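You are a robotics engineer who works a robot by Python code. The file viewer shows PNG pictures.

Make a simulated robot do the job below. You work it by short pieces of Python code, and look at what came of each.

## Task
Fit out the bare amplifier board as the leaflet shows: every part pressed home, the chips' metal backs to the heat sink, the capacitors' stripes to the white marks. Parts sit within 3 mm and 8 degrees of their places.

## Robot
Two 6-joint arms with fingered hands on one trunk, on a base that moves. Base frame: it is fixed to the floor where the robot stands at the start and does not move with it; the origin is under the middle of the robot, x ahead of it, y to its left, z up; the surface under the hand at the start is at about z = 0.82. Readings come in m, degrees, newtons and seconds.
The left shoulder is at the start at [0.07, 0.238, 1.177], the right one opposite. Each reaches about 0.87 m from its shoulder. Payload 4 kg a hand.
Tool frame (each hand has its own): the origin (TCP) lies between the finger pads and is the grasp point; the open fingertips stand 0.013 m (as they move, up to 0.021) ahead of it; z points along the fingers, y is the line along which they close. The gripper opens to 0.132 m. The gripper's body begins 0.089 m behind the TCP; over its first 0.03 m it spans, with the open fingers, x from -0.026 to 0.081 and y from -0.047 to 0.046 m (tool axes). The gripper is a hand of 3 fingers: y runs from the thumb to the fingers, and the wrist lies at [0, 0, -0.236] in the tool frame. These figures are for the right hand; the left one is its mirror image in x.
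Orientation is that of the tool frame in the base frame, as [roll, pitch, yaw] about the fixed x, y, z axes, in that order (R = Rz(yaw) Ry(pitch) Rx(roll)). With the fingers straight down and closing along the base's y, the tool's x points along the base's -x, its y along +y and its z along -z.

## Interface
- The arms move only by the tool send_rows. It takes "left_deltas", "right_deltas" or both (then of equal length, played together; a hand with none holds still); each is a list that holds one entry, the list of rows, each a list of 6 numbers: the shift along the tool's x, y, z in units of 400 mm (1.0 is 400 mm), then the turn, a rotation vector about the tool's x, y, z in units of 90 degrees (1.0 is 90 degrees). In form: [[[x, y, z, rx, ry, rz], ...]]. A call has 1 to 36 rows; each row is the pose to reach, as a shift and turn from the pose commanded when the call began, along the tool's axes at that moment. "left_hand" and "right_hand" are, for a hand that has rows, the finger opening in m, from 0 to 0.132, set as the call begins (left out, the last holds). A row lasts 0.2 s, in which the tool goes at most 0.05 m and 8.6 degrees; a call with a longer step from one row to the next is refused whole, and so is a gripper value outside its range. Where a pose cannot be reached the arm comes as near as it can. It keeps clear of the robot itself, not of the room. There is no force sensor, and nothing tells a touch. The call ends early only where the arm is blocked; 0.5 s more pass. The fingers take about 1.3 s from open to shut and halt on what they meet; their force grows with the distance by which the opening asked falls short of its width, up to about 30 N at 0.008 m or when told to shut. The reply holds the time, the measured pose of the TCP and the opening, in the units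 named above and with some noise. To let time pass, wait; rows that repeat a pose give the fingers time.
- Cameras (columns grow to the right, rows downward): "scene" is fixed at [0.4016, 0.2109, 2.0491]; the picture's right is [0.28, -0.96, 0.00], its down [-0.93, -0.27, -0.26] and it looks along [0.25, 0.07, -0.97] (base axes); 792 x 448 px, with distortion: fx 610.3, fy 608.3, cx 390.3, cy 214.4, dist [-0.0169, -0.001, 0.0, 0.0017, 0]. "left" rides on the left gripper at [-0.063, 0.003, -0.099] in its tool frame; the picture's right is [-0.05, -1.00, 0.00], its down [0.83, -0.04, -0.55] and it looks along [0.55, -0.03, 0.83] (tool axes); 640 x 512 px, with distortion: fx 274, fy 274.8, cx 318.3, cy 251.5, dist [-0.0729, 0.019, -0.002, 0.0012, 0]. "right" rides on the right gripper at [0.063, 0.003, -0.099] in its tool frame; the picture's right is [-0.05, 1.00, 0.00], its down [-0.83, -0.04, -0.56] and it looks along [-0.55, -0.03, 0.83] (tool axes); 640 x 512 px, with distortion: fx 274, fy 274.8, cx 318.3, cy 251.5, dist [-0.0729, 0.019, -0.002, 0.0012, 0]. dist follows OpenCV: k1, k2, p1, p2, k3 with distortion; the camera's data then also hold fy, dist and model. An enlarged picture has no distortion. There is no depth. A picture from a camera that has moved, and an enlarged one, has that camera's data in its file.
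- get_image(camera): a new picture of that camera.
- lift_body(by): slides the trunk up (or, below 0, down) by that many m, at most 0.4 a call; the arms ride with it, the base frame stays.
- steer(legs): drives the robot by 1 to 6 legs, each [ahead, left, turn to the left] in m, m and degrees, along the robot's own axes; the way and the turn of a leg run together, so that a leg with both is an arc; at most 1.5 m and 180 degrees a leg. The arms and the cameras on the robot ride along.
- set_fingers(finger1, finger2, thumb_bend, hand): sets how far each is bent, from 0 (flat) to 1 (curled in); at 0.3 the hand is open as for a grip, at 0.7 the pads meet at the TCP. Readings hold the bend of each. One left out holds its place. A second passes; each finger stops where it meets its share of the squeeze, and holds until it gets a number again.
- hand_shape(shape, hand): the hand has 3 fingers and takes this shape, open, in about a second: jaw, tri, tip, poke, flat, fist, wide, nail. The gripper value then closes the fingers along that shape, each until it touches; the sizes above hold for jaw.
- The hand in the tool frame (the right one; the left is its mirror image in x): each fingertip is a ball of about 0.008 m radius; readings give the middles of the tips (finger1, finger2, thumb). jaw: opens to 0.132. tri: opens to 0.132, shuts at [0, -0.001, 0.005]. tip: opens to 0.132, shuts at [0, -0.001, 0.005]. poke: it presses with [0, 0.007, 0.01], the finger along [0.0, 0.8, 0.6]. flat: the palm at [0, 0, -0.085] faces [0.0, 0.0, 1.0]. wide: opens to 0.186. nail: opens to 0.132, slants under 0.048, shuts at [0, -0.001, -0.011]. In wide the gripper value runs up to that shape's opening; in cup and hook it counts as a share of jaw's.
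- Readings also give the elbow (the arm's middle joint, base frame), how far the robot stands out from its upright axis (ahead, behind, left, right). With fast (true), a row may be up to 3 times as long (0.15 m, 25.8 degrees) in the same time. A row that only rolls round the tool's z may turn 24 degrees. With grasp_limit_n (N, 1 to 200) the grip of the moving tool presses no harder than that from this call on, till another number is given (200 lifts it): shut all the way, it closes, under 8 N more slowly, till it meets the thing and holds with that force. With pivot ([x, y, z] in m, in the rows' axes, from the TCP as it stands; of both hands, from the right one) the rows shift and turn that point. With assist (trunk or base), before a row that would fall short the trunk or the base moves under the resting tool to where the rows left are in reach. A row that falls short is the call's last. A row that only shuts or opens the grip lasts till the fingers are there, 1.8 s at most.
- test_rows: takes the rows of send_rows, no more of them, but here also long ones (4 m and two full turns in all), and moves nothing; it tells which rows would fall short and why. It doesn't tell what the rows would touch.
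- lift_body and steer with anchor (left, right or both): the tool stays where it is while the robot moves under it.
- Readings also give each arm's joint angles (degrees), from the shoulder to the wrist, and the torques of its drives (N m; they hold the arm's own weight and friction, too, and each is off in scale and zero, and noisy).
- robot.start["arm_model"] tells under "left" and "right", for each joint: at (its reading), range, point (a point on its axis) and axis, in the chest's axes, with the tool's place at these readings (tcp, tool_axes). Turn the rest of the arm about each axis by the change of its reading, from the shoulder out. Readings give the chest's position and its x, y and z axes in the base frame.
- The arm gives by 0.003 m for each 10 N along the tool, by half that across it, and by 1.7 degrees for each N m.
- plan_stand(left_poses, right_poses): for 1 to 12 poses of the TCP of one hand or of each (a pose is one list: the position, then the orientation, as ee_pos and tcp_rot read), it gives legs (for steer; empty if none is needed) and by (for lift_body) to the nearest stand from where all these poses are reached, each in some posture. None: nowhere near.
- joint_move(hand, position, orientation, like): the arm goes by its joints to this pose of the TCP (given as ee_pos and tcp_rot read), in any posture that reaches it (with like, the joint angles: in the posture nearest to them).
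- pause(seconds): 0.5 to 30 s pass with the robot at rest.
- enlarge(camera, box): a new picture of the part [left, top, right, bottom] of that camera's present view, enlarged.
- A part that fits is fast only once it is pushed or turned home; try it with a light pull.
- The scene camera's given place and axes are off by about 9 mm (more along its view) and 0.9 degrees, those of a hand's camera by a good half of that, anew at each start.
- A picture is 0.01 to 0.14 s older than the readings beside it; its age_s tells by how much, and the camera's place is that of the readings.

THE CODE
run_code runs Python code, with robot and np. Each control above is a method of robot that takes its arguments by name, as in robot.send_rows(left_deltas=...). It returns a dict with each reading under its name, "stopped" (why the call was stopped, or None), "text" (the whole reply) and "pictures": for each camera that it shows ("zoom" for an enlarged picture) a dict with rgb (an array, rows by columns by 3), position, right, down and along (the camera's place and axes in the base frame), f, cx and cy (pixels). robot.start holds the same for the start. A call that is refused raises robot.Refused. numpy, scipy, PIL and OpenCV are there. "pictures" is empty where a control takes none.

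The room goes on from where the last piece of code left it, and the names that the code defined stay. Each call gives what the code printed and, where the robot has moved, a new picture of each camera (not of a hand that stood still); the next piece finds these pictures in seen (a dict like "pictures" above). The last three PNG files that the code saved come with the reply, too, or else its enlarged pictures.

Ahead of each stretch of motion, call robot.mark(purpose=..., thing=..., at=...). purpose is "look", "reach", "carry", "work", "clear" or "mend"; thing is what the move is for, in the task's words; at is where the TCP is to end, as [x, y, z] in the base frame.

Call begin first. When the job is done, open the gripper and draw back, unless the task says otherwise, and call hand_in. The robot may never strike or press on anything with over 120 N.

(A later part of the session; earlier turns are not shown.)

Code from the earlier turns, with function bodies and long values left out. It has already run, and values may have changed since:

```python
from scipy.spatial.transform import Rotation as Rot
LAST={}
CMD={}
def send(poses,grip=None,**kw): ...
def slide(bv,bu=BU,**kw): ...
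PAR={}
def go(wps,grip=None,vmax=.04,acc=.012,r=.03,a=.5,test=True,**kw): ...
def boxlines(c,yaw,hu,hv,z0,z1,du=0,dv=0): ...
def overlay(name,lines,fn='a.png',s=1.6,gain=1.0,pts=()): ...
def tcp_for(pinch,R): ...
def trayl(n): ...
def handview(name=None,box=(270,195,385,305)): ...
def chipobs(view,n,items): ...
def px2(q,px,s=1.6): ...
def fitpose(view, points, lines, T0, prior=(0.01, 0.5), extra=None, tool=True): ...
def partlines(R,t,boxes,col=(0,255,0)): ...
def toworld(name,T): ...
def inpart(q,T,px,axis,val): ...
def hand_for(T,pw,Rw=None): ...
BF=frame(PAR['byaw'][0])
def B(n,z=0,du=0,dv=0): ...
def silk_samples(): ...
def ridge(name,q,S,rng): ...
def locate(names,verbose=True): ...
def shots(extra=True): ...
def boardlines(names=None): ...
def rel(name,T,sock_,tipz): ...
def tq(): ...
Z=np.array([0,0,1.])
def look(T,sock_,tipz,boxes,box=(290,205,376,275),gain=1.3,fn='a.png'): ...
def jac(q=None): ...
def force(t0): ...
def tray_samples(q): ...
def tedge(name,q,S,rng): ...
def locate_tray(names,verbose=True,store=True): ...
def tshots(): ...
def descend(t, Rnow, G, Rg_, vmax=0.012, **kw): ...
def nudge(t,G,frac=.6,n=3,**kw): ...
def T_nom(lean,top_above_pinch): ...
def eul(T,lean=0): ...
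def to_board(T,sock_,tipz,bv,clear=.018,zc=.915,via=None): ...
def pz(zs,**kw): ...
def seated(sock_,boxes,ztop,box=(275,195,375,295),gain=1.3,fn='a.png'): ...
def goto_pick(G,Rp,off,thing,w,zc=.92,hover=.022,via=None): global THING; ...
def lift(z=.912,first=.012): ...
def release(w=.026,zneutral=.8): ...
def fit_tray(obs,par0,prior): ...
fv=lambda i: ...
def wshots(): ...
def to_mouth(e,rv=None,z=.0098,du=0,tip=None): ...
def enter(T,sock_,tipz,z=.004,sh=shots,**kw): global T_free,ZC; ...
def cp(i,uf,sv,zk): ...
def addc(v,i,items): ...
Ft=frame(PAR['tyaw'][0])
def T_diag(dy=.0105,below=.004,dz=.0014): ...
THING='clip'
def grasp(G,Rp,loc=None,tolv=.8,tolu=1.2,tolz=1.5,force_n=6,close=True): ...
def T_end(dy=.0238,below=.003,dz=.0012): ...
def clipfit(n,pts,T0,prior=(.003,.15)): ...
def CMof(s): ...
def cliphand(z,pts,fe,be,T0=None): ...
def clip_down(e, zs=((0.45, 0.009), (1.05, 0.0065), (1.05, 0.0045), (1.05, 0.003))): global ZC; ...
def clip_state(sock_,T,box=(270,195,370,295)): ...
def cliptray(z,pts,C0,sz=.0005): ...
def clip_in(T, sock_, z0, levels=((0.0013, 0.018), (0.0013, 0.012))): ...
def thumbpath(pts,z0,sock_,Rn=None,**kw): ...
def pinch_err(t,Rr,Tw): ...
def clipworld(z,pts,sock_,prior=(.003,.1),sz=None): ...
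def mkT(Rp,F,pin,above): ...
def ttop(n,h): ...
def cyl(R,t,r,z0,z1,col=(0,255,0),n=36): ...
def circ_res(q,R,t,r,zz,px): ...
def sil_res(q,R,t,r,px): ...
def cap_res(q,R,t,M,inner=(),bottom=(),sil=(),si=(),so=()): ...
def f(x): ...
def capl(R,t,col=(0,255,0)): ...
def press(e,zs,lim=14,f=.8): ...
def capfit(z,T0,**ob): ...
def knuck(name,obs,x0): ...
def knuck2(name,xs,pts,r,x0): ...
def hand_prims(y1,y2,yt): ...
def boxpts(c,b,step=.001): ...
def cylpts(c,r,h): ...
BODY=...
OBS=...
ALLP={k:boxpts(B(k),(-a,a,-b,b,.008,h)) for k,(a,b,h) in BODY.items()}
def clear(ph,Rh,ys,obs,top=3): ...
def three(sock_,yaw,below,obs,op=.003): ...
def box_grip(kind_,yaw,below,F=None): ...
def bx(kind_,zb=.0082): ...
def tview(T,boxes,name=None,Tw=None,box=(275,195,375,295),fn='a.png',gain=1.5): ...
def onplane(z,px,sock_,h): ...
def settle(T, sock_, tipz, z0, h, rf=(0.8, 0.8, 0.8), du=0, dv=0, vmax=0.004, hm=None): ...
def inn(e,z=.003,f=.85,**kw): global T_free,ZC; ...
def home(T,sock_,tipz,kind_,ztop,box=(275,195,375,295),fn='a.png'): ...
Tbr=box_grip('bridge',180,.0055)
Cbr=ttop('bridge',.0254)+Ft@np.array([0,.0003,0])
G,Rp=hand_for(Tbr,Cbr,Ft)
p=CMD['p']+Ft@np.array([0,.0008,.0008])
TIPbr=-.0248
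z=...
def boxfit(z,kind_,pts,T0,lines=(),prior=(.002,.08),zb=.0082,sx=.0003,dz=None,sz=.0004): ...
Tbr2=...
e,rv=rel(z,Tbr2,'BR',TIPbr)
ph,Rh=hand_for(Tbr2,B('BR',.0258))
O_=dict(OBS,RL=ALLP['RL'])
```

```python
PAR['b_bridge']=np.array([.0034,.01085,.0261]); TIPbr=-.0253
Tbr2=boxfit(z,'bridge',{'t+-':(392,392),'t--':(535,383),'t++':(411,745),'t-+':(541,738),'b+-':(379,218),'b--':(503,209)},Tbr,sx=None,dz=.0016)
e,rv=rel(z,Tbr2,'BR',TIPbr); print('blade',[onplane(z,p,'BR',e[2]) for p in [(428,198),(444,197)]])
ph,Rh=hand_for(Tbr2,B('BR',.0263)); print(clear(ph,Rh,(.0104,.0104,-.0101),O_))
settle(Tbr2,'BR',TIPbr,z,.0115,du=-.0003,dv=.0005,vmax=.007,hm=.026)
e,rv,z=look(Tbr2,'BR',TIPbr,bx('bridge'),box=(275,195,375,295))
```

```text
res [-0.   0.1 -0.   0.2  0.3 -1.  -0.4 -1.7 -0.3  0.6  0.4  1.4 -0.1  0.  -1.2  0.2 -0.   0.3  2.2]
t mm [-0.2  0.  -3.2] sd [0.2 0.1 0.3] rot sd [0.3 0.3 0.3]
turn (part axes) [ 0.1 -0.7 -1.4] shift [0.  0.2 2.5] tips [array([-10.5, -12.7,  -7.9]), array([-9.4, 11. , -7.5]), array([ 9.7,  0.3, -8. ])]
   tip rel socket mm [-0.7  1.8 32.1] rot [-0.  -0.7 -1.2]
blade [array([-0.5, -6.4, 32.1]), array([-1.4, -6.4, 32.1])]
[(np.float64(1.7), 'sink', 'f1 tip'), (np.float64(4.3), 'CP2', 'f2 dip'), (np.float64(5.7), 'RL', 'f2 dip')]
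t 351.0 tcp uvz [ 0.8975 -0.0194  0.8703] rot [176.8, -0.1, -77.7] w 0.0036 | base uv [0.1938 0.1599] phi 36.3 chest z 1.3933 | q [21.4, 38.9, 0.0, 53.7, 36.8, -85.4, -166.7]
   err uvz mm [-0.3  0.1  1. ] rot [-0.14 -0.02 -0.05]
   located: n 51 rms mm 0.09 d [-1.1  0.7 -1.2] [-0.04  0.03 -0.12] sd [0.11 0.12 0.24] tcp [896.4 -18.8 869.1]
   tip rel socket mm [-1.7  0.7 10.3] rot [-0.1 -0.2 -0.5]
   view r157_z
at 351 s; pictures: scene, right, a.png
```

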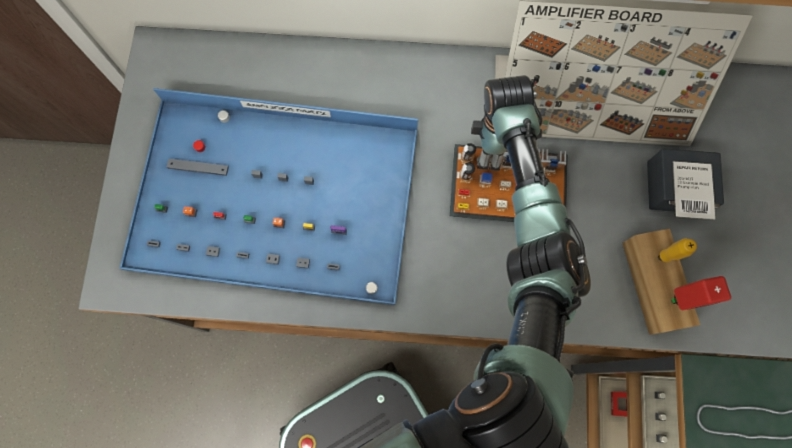

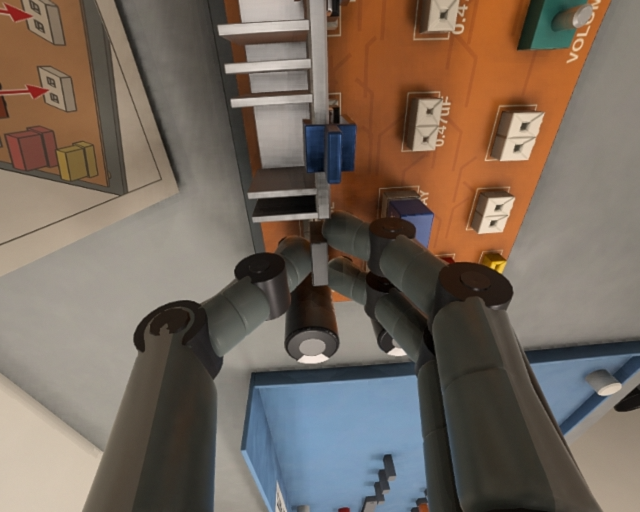

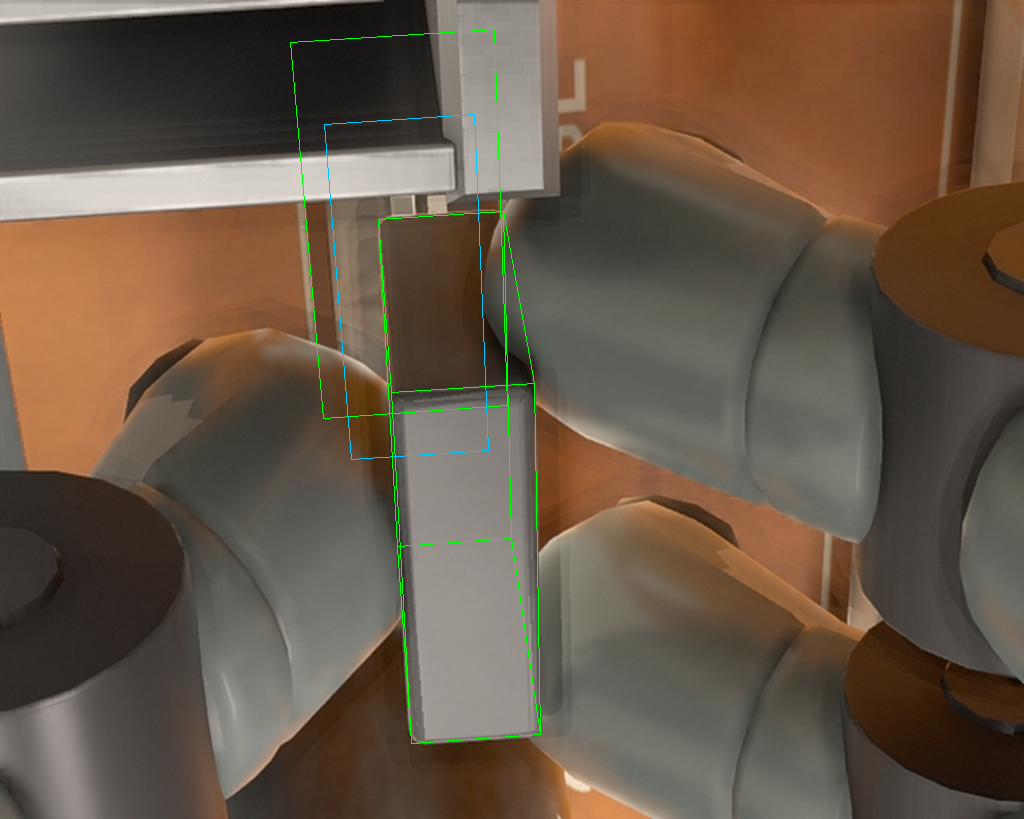

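```python
def shift(du,dv,dz=0,n=3):
    p=CMD['p'].copy(); d=BF@np.array([du,dv,dz])/1000; send([(p+d*(k+1)/n,CMD['R']) for k in range(n)])
shift(1.8,-.8,-.8)
e,rv,z=look(Tbr2,'BR',TIPbr,bx('bridge'),box=(285,195,355,265))
```

```text
t 351.7 tcp uvz [ 0.8975 -0.0196  0.8698] rot [176.8, -0.1, -77.7] w 0.0036 | base uv [0.1938 0.1599] phi 36.3 chest z 1.3933 | q [21.9, 38.8, 0.0, 53.1, 36.6, -85.4, -167.0]
   err uvz mm [-2.2  0.7  1.3] rot [-0.14 -0.02 -0.05]
   located: n 49 rms mm 0.1 d [ 0.4  1.2 -0.6] [-0.03  0.05 -0.13] sd [0.11 0.13 0.23] tcp [897.9 -18.4 869.2]
   tip rel socket mm [-0.2  1.1 10.4] rot [-0.1 -0.1 -0.6]
   view r158_z
at 352 s; pictures: scene, a.png
```

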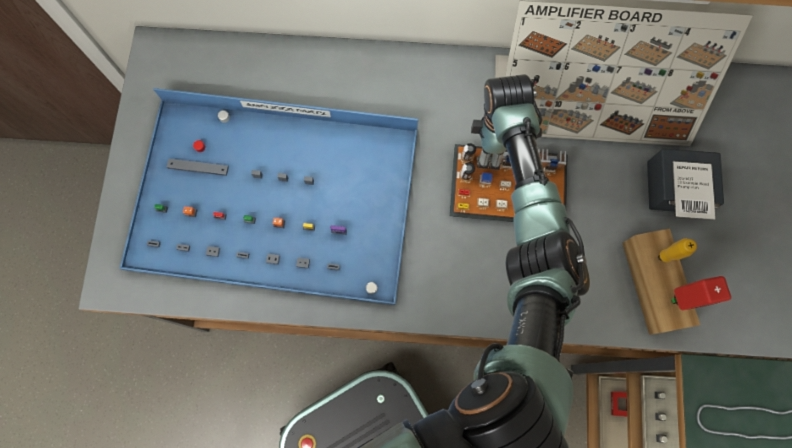

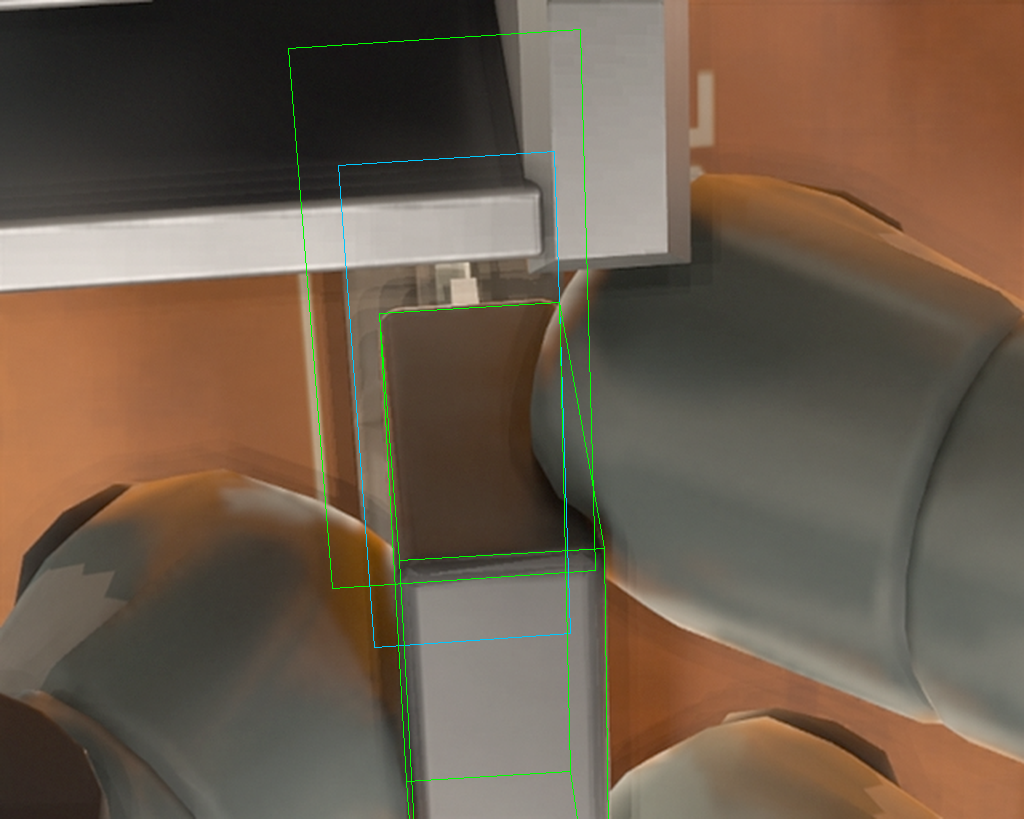

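```python
shift(.5,-1.3,-1.6)
e,rv,z=look(Tbr2,'BR',TIPbr,bx('bridge'),box=(285,195,355,265))
```

```text
t 352.6 tcp uvz [ 0.9    -0.0207  0.8677] rot [176.8, -0.1, -77.7] w 0.0036 | base uv [0.1938 0.1599] phi 36.3 chest z 1.3933 | q [22.6, 38.6, 0.0, 51.7, 36.2, -84.9, -167.7]
   err uvz mm [-0.1  1.   0.8] rot [-0.14 -0.02 -0.05]
   located: n 45 rms mm 0.09 d [-0.3  0.7 -0.6] [-0.04  0.08 -0.12] sd [0.11 0.13 0.25] tcp [899.7 -19.9 867.1]
   tip rel socket mm [ 1.7 -0.5  8.3] rot [-0.1 -0.1 -0.5]
   view r159_z
at 353 s; pictures: scene, a.png
```

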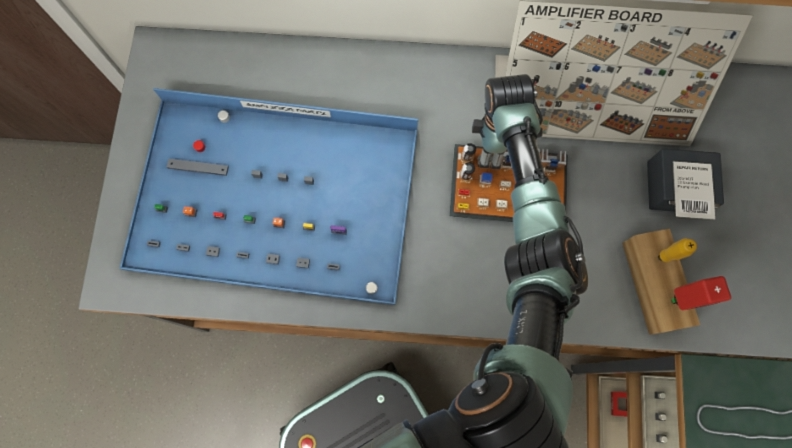

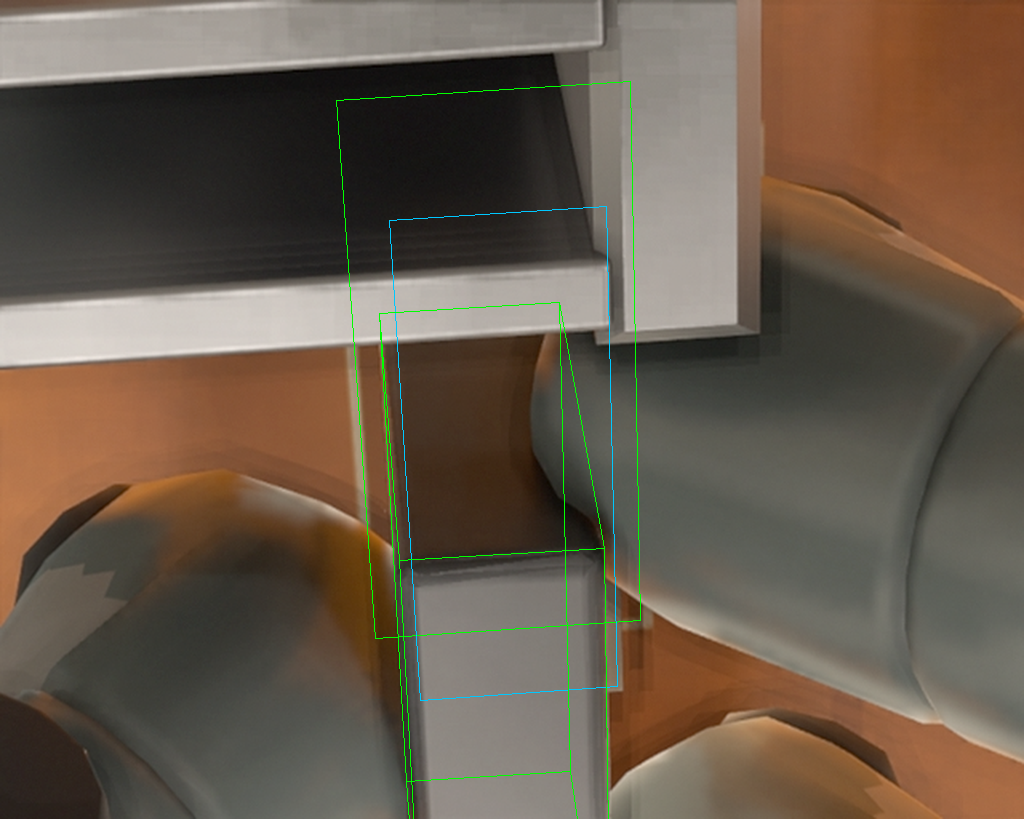

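```python
shift(-1.5,.1,.5,n=4)
e,rv,z=look(Tbr2,'BR',TIPbr,bx('bridge'),box=(285,195,355,265))
```

```text
t 353.6 tcp uvz [ 0.899  -0.0204  0.8674] rot [176.8, -0.1, -77.7] w 0.0036 | base uv [0.1938 0.1599] phi 36.3 chest z 1.3933 | q [21.9, 38.8, 0.0, 52.6, 36.6, -85.0, -167.3]
   err uvz mm [0.4 1.2 0. ] rot [-0.14 -0.02 -0.05]
   located: n 52 rms mm 0.09 d [-0.9 -0.4 -0.1] [-0.04  0.05 -0.15] sd [0.11 0.12 0.23] tcp [898.1 -20.7 867.3]
   tip rel socket mm [ 0.1 -1.3  8.5] rot [-0.1 -0.1 -0.6]
   view r160_z
at 354 s; pictures: scene, a.png
```

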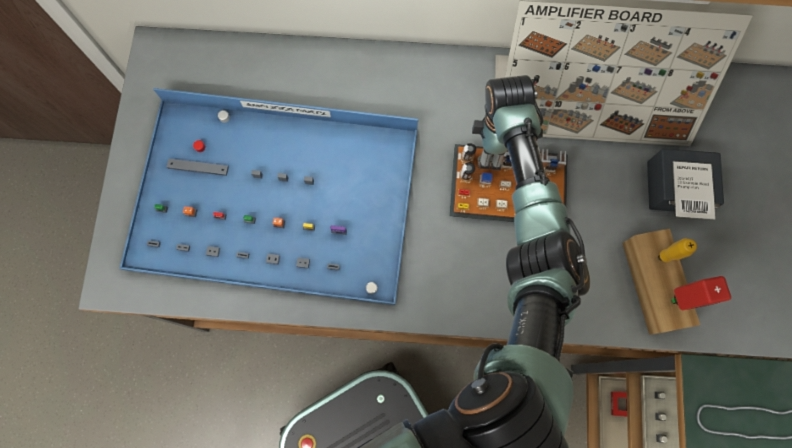

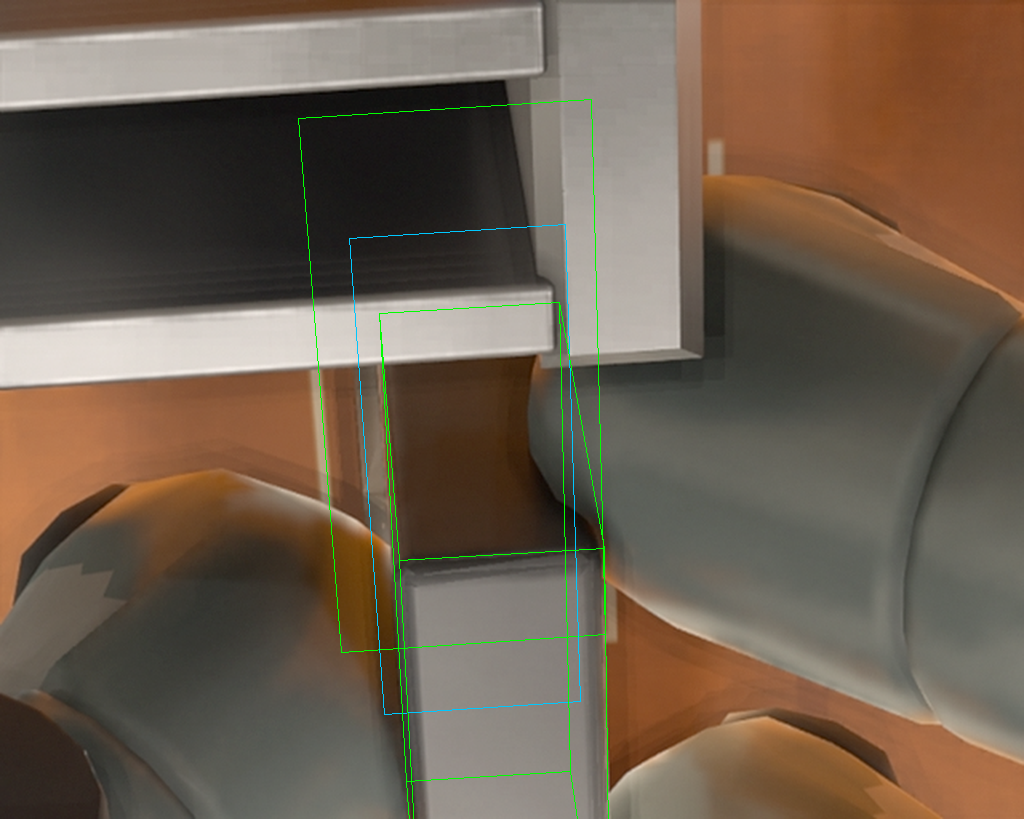

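```python
inn(e+[0,.0003,0],.0035)
e,rv,z=look(Tbr2,'BR',TIPbr,bx('bridge'),box=(275,195,375,295))
```

```text
t 354.9 tcp uvz [ 0.8975 -0.0208  0.865 ] rot [176.9, -0.1, -77.6] w 0.0034 | base uv [0.1938 0.1599] phi 36.3 chest z 1.3938 | q [22.2, 38.5, 0.0, 51.8, 36.3, -84.4, -167.7]
   err uvz mm [-1.  -0.   2.6] rot [-0.14 -0.12  0.05]
   hand pushes with uvz N [ 0.8 -0.6 -4.7]
   located: n 45 rms mm 0.14 d [0.4 0.9 0.2] [-0.02  0.03 -0.2 ] sd [0.12 0.12 0.24] tcp [897.9 -19.8 865.2]
   tip rel socket mm [-0.1 -0.4  6.3] rot [-0.1 -0.2 -0.5]
   view r161_z
at 355 s; pictures: scene, a.png
```

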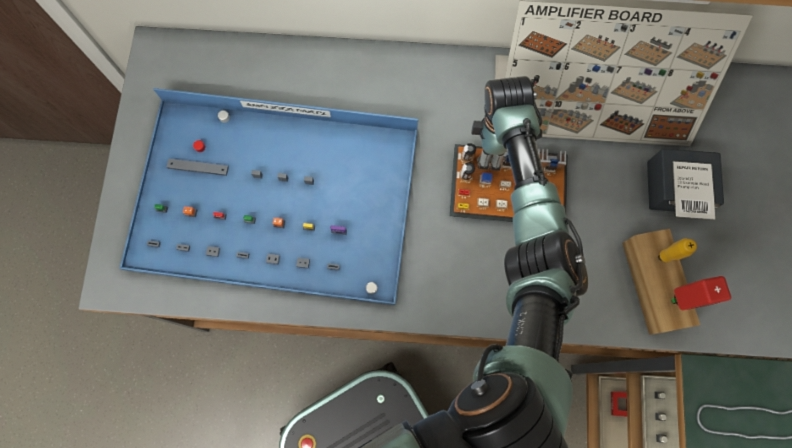

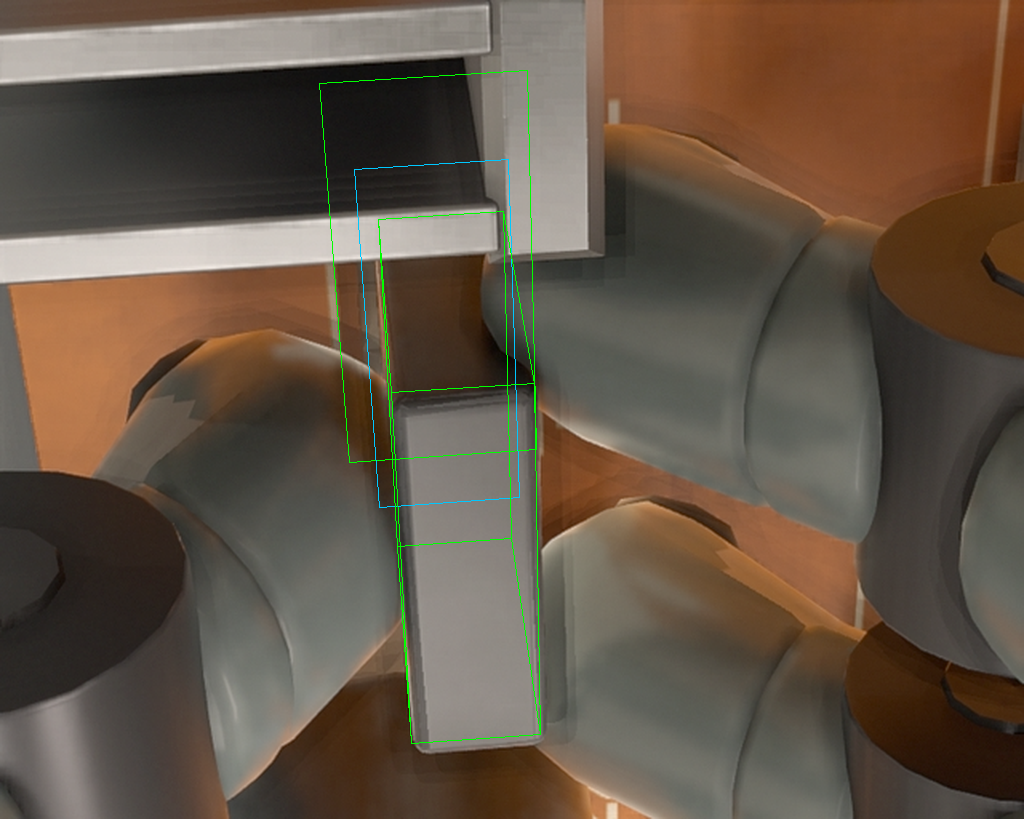

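```python
press(e,[2,.5,-1,-2.5,-4,-5.5,-6.5,-6.5],lim=12,f=.4)
e,z=home(Tbr2,'BR',TIPbr,'bridge',.0263)
```

```text
t 356.5 tcp uvz [ 0.898  -0.0199  0.8581] rot [177.0, -0.2, -77.8] w 0.0035 | base uv [0.1939 0.1598] phi 36.3 chest z 1.3951 | q [23.1, 37.8, 0.0, 49.7, 35.3, -83.2, -168.4]
   err uvz mm [-0.6  0.7  5.7] rot [-0.24 -0.23 -0.15]
   hand pushes with uvz N [  0.3   1.5 -10.8]
   located: n 47 rms mm 0.07 d [0.1 0.6 0.5] [-0.03  0.01 -0.04] sd [0.11 0.1  0.23] tcp [898.1 -19.4 858.6]
   tip rel socket mm [ 0.2  0.1 -0.2] rot [-0.2 -0.4 -0.6]
   view r162_z w 0.0035
at 357 s; pictures: scene, right, a.png
```

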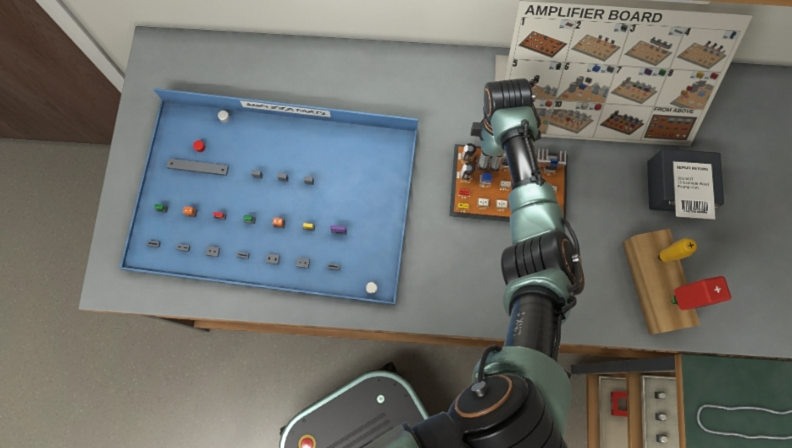

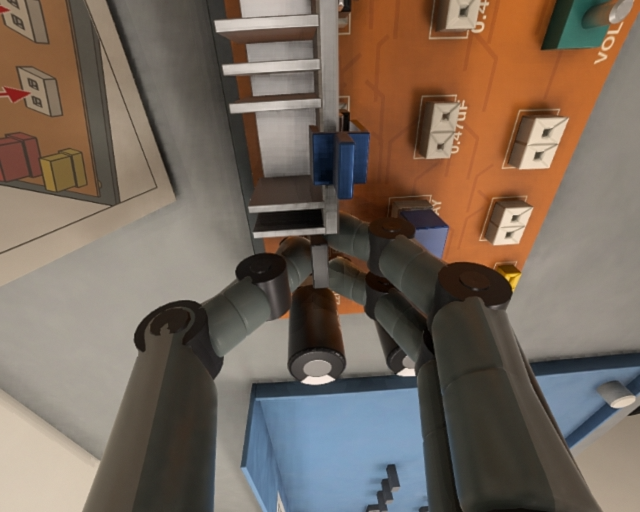

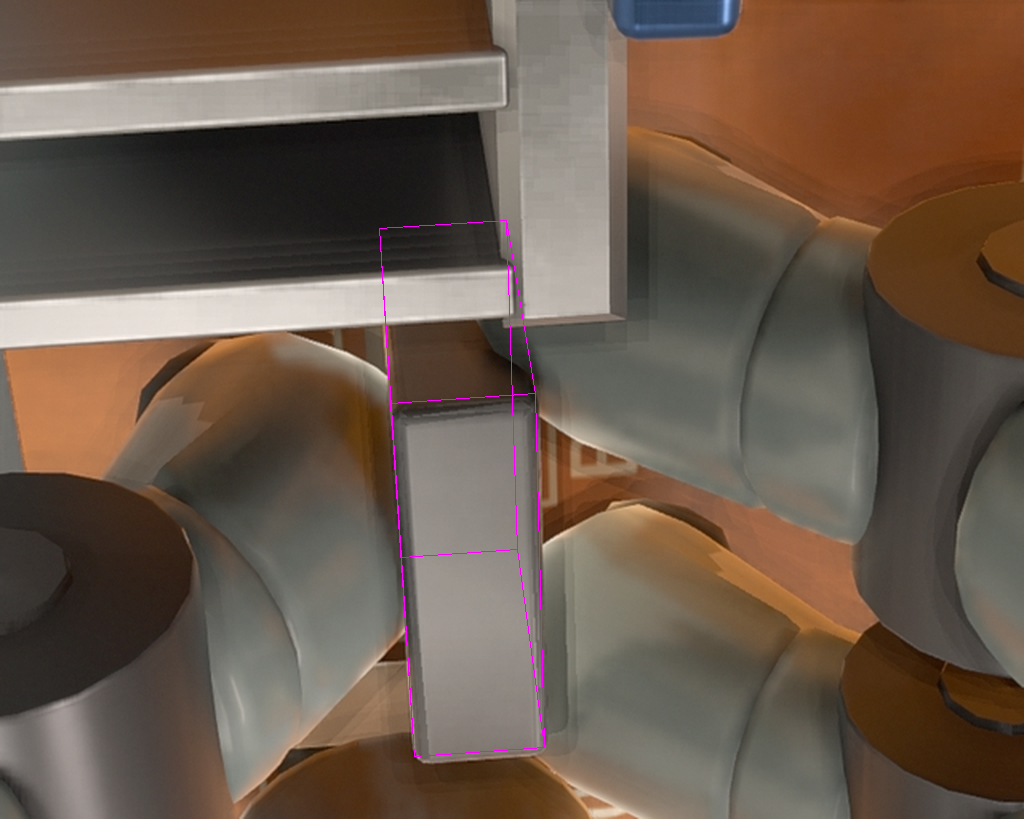

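```python
pz([-4,-1.5,.5,2,3.2,3.6])
e,z=home(Tbr2,'BR',TIPbr,'bridge',.0263)
def diag(thick,yaw0,sgn,fing,below,F):
    # two-tip pinch across 'thick'; the pinch line heads yaw0 (deg, from thumb to finger) in frame F
    D=thick+.0133; dy=np.sqrt(D**2-.012**2); xf=.012 if fing==1 else -.012; yt=-dy/2-.0008; yf=dy/2-.0008
    a=np.array([0,yt,.0042]); b=np.array([xf,yf,np.interp(yf,[0,.008,.016],[.002,.005,.0056])]); e=(b-a)/np.linalg.norm(b-a)
    up=-Z-e*(-Z@e); up/=np.linalg.norm(up); M=np.stack([e,np.cross(up,e),up],1)
    Rtp=M@Rot.from_euler('z',-yaw0,degrees=True).as_matrix()
    return (Rtp,(a+b)/2+up*below),yf,yt
O_=dict(OBS,RL=ALLP['RL'],BR=ALLP['BR'])
for s,others in (('TN',[]),('FM2',['TN']),('FM1',['TN','FM2']),('FM1',['TN']),('FM2',['TN','FM1'])):
    a,b,h=BODY[s]; ob=dict(O_,**{k:ALLP[k] for k in others})
    for yaw0,fing in ((180,1),(0,1),(0,2)):
        T,yf,yt=diag(2*a,yaw0,0,fing,.0045,BF); ph,Rh=hand_for(T,B(s,h),BF); yw=np.degrees(np.arctan2(Rh[1,0],Rh[0,0]))%360
        for yi in (.018,.04):
            ys=lambda o:((yf+o,yi,yt-o) if fing==1 else (yi,yf+o,yt-o))
            print(s,others,yaw0,fing,'hand yaw',round(yw),'idle',yi,[(float(x),n_,m_) for x,n_,m_ in clear(ph,Rh,ys(0),ob,2)],'| open',[(float(x),n_,m_) for x,n_,m_ in clear(ph,Rh,ys(.0035),ob,2)],'self',clear(ph,Rh,(.06,yi,-.06) if fing==1 else (yi,.06,-.06),{s:ALLP[s]})[0][0])
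```

```text
t 358.0 tcp uvz [ 0.8977 -0.0197  0.8607] rot [176.7, -0.1, -77.8] w 0.0027 | base uv [0.1938 0.1599] phi 36.3 chest z 1.395 | q [22.3, 38.2, 0.0, 51.4, 36.0, -84.1, -167.7]
   err uvz mm [-0.8  0.9 -1.8] rot [-0.14  0.08 -0.15]
   hand pushes with uvz N [-0.2 -0.   5.9]
   located: n 43 rms mm 0.07 d [ 0.2  0.2 -0.2] [-0.03  0.04 -0.07] sd [0.11 0.11 0.24] tcp [897.9 -19.5 860.5]
   tip rel socket mm [-0.1 -0.   1.6] rot [-0.1 -0.  -0.6]
   view r163_z w 0.0027
TN [] 180 1 hand yaw 244 idle 0.018 [(5.0, 'C3', 'th dip'), (13.9, 'sink', 'th dip')] | open [(2.4, 'C3', 'th dip'), (11.3, 'sink', 'th dip')] self 3.1
TN [] 180 1 hand yaw 244 idle 0.04 [(5.0, 'C3', 'th dip'), (13.9, 'sink', 'th dip')] | open [(2.4, 'C3', 'th dip'), (11.3, 'sink', 'th dip')] self 22.5
TN [] 0 1 hand yaw 64 idle 0.018 [(2.1, 'C3', 'f1 dip'), (10.3, 'sink', 'f1 dip')] | open [(1.8, 'C3', 'f1 dip'), (7.5, 'sink', 'f1 dip')] self 3.1
TN [] 0 1 hand yaw 64 idle 0.04 [(2.1, 'C3', 'f1 dip'), (10.3, 'sink', 'f1 dip')] | open [(1.8, 'C3', 'f1 dip'), (7.5, 'sink', 'f1 dip')] self 22.5
TN [] 0 2 hand yaw 139 idle 0.018 [(2.1, 'C3', 'f2 dip'), (10.2, 'C2', 'f1 dip')] | open [(1.8, 'C3', 'f2 dip'), (7.5, 'sink', 'f2 dip')] self 3.1
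TN [] 0 2 hand yaw 139 idle 0.04 [(-3.0, 'C2', 'f1 dip'), (2.1, 'C3', 'f2 dip')] | open [(-3.0, 'C2', 'f1 dip'), (1.8, 'C3', 'f2 dip')] self 22.5
FM2 ['TN'] 180 1 hand yaw 247 idle 0.018 [(0.9, 'C2', 'th mid'), (9.8, 'sink', 'th mid')] | open [(-0.6, 'C2', 'th mid'), (7.9, 'sink', 'th mid')] self 8.5
FM2 ['TN'] 180 1 hand yaw 247 idle 0.04 [(0.9, 'C2', 'th mid'), (9.8, 'sink', 'th mid')] | open [(-0.6, 'C2', 'th mid'), (7.9, 'sink', 'th mid')] self 26.9
FM2 ['TN'] 0 1 hand yaw 67 idle 0.018 [(-0.3, 'TN', 'f2 tip'), (0.9, 'C2', 'f1 mid')] | open [(-1.1, 'C2', 'f1 dip'), (-0.3, 'TN', 'f2 tip')] self 8.5
FM2 ['TN'] 0 1 hand yaw 67 idle 0.04 [(-5.2, 'C3', 'f2 dip'), (0.6, 'sink', 'f2 dip')] | open [(-5.2, 'C3', 'f2 dip'), (-1.1, 'C2', 'f1 dip')] self 26.9
FM2 ['TN'] 0 2 hand yaw 136 idle 0.018 [(2.6, 'C2', 'f2 dip'), (7.0, 'IC2', 'f2 dip')] | open [(2.6, 'C2', 'f2 dip'), (5.0, 'IC2', 'f2 dip')] self 8.5
FM2 ['TN'] 0 2 hand yaw 136 idle 0.04 [(-5.1, 'C1', 'f1 dip'), (0.6, 'sink', 'f1 dip')] | open [(-5.1, 'C1', 'f1 dip'), (0.6, 'sink', 'f1 dip')] self 26.9
FM1 ['TN', 'FM2'] 180 1 hand yaw 247 idle 0.018 [(-0.0, 'RL', 'f2 tip'), (1.8, 'C1', 'th mid')] | open [(-0.0, 'RL', 'f2 tip'), (0.1, 'C1', 'th dip')] self 8.5
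FM1 ['TN', 'FM2'] 180 1 hand yaw 247 idle 0.04 [(1.8, 'C1', 'th mid'), (8.5, 'C2', 'th pip')] | open [(0.1, 'C1', 'th dip'), (7.6, 'C2', 'th pip')] self 26.9
FM1 ['TN', 'FM2'] 0 1 hand yaw 67 idle 0.018 [(-1.0, 'FM2', 'f2 tip'), (1.2, 'C1', 'f1 dip')] | open [(-1.0, 'FM2', 'f2 tip'), (0.1, 'C1', 'f1 dip')] self 8.5
FM1 ['TN', 'FM2'] 0 1 hand yaw 67 idle 0.04 [(-5.1, 'C2', 'f2 dip'), (0.6, 'sink', 'f2 dip')] | open [(-5.1, 'C2', 'f2 dip'), (0.1, 'C1', 'f1 dip')] self 26.9
FM1 ['TN', 'FM2'] 0 2 hand yaw 136 idle 0.018 [(-5.1, 'RL', 'f1 tip'), (1.2, 'C1', 'f2 dip')] | open [(-5.1, 'RL', 'f1 tip'), (0.1, 'C1', 'f2 dip')] self 8.5
FM1 ['TN', 'FM2'] 0 2 hand yaw 136 idle 0.04 [(1.2, 'C1', 'f2 dip'), (2.3, 'RL', 'f1 tip')] | open [(0.1, 'C1', 'f2 dip'), (2.3, 'RL', 'f1 tip')] self 26.9
FM1 ['TN'] 180 1 hand yaw 247 idle 0.018 [(-0.0, 'RL', 'f2 tip'), (1.8, 'C1', 'th mid')] | open [(-0.0, 'RL', 'f2 tip'), (0.1, 'C1', 'th dip')] self 8.5
FM1 ['TN'] 180 1 hand yaw 247 idle 0.04 [(1.8, 'C1', 'th mid'), (8.5, 'C2', 'th pip')] | open [(0.1, 'C1', 'th dip'), (7.6, 'C2', 'th pip')] self 26.9
FM1 ['TN'] 0 1 hand yaw 67 idle 0.018 [(1.2, 'C1', 'f1 dip'), (7.0, 'IC1', 'f1 dip')] | open [(0.1, 'C1', 'f1 dip'), (5.0, 'IC1', 'f1 dip')] self 8.5
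FM1 ['TN'] 0 1 hand yaw 67 idle 0.04 [(-5.1, 'C2', 'f2 dip'), (0.6, 'sink', 'f2 dip')] | open [(-5.1, 'C2', 'f2 dip'), (0.1, 'C1', 'f1 dip')] self 26.9
FM1 ['TN'] 0 2 hand yaw 136 idle 0.018 [(-5.1, 'RL', 'f1 tip'), (1.2, 'C1', 'f2 dip')] | open [(-5.1, 'RL', 'f1 tip'), (0.1, 'C1', 'f2 dip')] self 8.5
FM1 ['TN'] 0 2 hand yaw 136 idle 0.04 [(1.2, 'C1', 'f2 dip'), (2.3, 'RL', 'f1 tip')] | open [(0.1, 'C1', 'f2 dip'), (2.3, 'RL', 'f1 tip')] self 26.9
FM2 ['TN', 'FM1'] 180 1 hand yaw 247 idle 0.018 [(-1.0, 'FM1', 'f2 tip'), (0.9, 'C2', 'th mid')] | open [(-1.0, 'FM1', 'f2 tip'), (-0.6, 'C2', 'th mid')] self 8.5
FM2 ['TN', 'FM1'] 180 1 hand yaw 247 idle 0.04 [(0.9, 'C2', 'th mid'), (9.8, 'sink', 'th mid')] | open [(-0.6, 'C2', 'th mid'), (7.9, 'sink', 'th mid')] self 26.9
FM2 ['TN', 'FM1'] 0 1 hand yaw 67 idle 0.018 [(-0.3, 'TN', 'f2 tip'), (0.9, 'C2', 'f1 mid')] | open [(-1.1, 'C2', 'f1 dip'), (-0.3, 'TN', 'f2 tip')] self 8.5
FM2 ['TN', 'FM1'] 0 1 hand yaw 67 idle 0.04 [(-5.2, 'C3', 'f2 dip'), (0.6, 'sink', 'f2 dip')] | open [(-5.2, 'C3', 'f2 dip'), (-1.1, 'C2', 'f1 dip')] self 26.9
FM2 ['TN', 'FM1'] 0 2 hand yaw 136 idle 0.018 [(-1.0, 'FM1', 'f1 tip'), (2.6, 'C2', 'f2 dip')] | open [(-1.0, 'FM1', 'f1 tip'), (2.6, 'C2', 'f2 dip')] self 8.5
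FM2 ['TN', 'FM1'] 0 2 hand yaw 136 idle 0.04 [(-5.1, 'C1', 'f1 dip'), (0.6, 'sink', 'f1 dip')] | open [(-5.1, 'C1', 'f1 dip'), (0.6, 'sink', 'f1 dip')] self 26.9
at 358 s; pictures: scene, left, a.png
```

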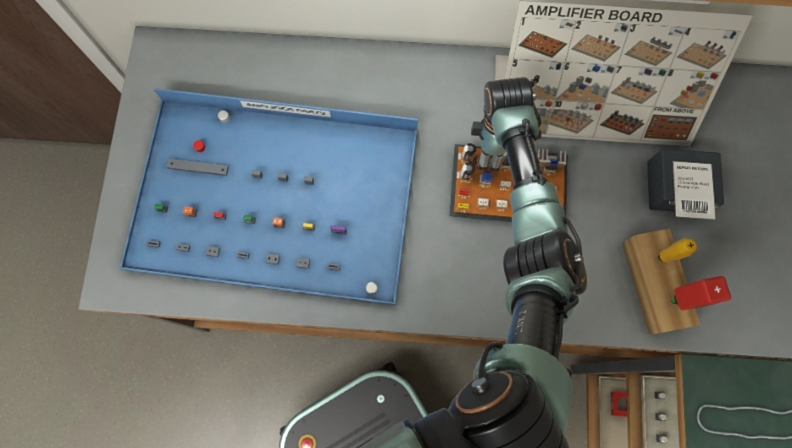

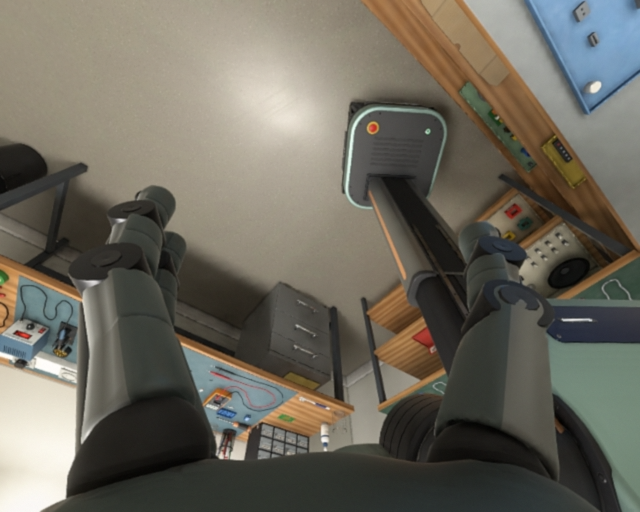

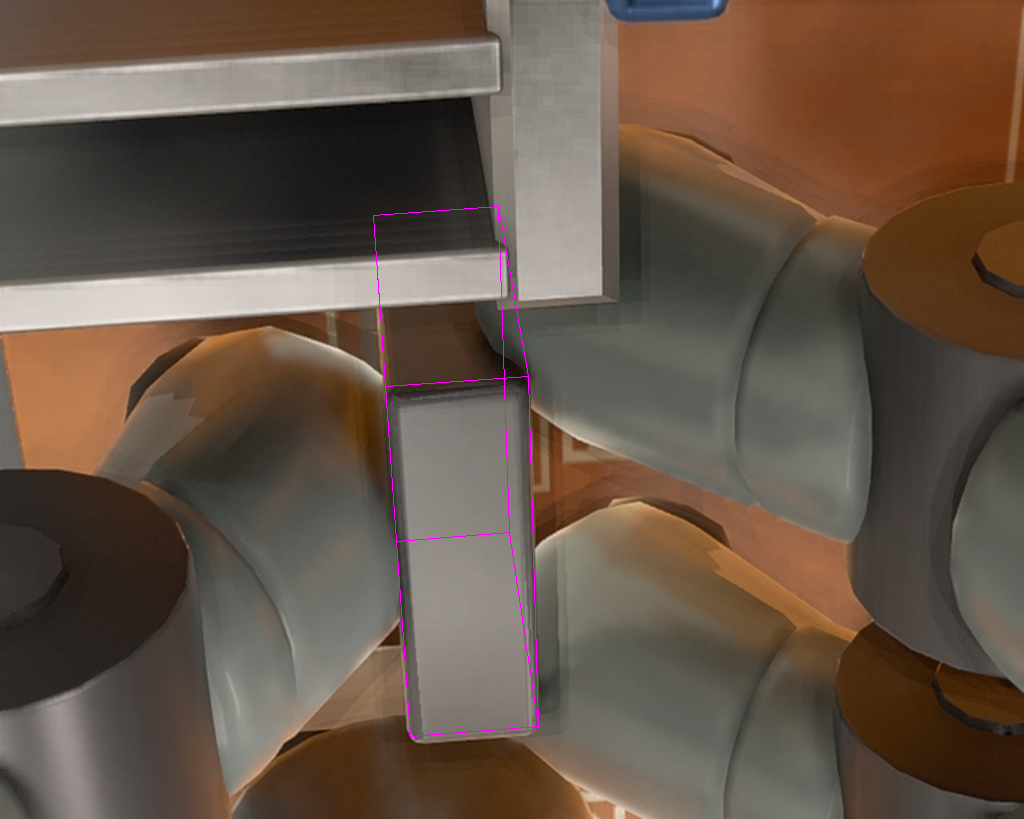

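```python
def diag2(thick,yaw0,fing,below,roll):
    T,yf,yt=diag(thick,yaw0,0,fing,0.,BF); ax=Rot.from_euler('z',yaw0,degrees=True).apply([1,0,0])
    Rtp=T[0]@Rot.from_rotvec(ax*np.radians(roll)).as_matrix(); return (Rtp,T[1]+Rtp[:,2]*below),yf,yt
fm=lambda L:[(float(x),n_,m_) for x,n_,m_ in L]
floor={'board':boxpts(B('FM2'),(-.06,.03,-.07,.11,0,0),.002),'socks':np.vstack([boxpts(B(k),(-.007,.007,-.01,.01,0,.008)) for k in('O1','O2')]+[boxpts(B(k),(-.009,.009,-.009,.009,0,.017)) for k in('K1','K2','K3')])}
for s,others in (('TN',[]),('FM2',['TN']),('FM1',['TN','FM2'])):
    a,b,h=BODY[s]; ob=dict(O_,**floor,**{k:ALLP[k] for k in others})
    for roll in (-10,10,15,20,25):
        T,yf,yt=diag2(2*a,180,1,.005,roll); ph,Rh=hand_for(T,B(s,h),BF); yi=.03
        ys=lambda o:(yf+o,yi,yt-o)
        print(s,roll,'tool z',(BF.T@Rh[:,2]).round(2),fm(clear(ph,Rh,ys(0),ob,2)),'| open',fm(clear(ph,Rh,ys(.0035),ob,3)))
```

```text
TN -10 tool z [-0.02 -0.17 -0.98] [(5.0, 'C3', 'th dip'), (9.9, 'board', 'f2 nail')] | open [(2.6, 'C3', 'th dip'), (9.9, 'board', 'f2 nail'), (11.4, 'sink', 'th dip')]
TN 10 tool z [-0.02  0.17 -0.98] [(4.6, 'C3', 'th dip'), (13.4, 'sink', 'th dip')] | open [(2.6, 'C3', 'th dip'), (10.6, 'sink', 'th dip'), (15.8, 'board', 'th nail')]
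TN 15 tool z [-0.02  0.26 -0.97] [(4.7, 'C3', 'th dip'), (13.2, 'sink', 'th dip')] | open [(3.3, 'C3', 'th dip'), (10.4, 'sink', 'th dip'), (15.5, 'board', 'th nail')]
TN 20 tool z [-0.02  0.34 -0.94] [(5.2, 'C3', 'th dip'), (12.7, 'sink', 'th mid')] | open [(4.2, 'C3', 'th dip'), (10.1, 'sink', 'th dip'), (15.2, 'board', 'th nail')]
TN 25 tool z [-0.02  0.42 -0.91] [(5.7, 'C3', 'th dip'), (11.3, 'sink', 'th mid')] | open [(4.7, 'C3', 'th dip'), (9.3, 'sink', 'th mid'), (14.6, 'IC3', 'th dip')]
FM2 -10 tool z [-0.04 -0.17 -0.98] [(0.1, 'C2', 'th mid'), (1.5, 'board', 'f2 nail')] | open [(-1.4, 'C2', 'th mid'), (1.5, 'board', 'f2 nail'), (7.1, 'socks', 'f1 dip')]
FM2 10 tool z [-0.04  0.17 -0.98] [(1.5, 'C2', 'th mid'), (2.0, 'C3', 'th pip')] | open [(0.3, 'C2', 'th dip'), (1.1, 'C3', 'th pip'), (5.9, 'sink', 'th mid')]
FM2 15 tool z [-0.04  0.26 -0.97] [(-1.4, 'C3', 'th pip'), (2.5, 'C2', 'th mid')] | open [(-2.0, 'C3', 'th pip'), (0.1, 'C2', 'th dip'), (4.8, 'sink', 'th mid')]
FM2 20 tool z [-0.04  0.34 -0.94] [(-4.4, 'C3', 'th pip'), (3.0, 'C2', 'th dip')] | open [(-5.2, 'C3', 'th pip'), (0.6, 'C2', 'th dip'), (3.4, 'sink', 'th mid')]
FM2 25 tool z [-0.04  0.42 -0.91] [(-6.3, 'C3', 'th prox'), (3.1, 'C2', 'th dip')] | open [(-7.6, 'C3', 'th pip'), (1.1, 'C2', 'th dip'), (1.7, 'sink', 'th mid')]
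FM1 -10 tool z [-0.04 -0.17 -0.98] [(0.3, 'C1', 'th mid'), (1.5, 'board', 'f2 nail')] | open [(-1.0, 'C1', 'th mid'), (1.5, 'board', 'f2 nail'), (6.0, 'RL', 'f2 tip')]
FM1 10 tool z [-0.04  0.17 -0.98] [(0.1, 'C2', 'th pip'), (3.0, 'C1', 'th dip')] | open [(-0.8, 'C2', 'th pip'), (0.8, 'C1', 'th dip'), (5.9, 'sink', 'th mid')]
FM1 15 tool z [-0.04  0.26 -0.97] [(-3.1, 'C2', 'th pip'), (3.1, 'C1', 'th dip')] | open [(-3.8, 'C2', 'th pip'), (1.6, 'C1', 'th dip'), (4.8, 'sink', 'th mid')]
FM1 20 tool z [-0.04  0.34 -0.94] [(-5.9, 'C2', 'th pip'), (3.6, 'C1', 'th dip')] | open [(-7.0, 'C2', 'th pip'), (2.3, 'C1', 'th dip'), (3.4, 'sink', 'th mid')]
FM1 25 tool z [-0.04  0.42 -0.91] [(-8.7, 'C2', 'th prox'), (3.4, 'sink', 'th mid')] | open [(-10.3, 'C2', 'th prox'), (1.7, 'sink', 'th mid'), (2.9, 'C1', 'th dip')]
at 358 s; pictures: none, as the robot has not moved
```

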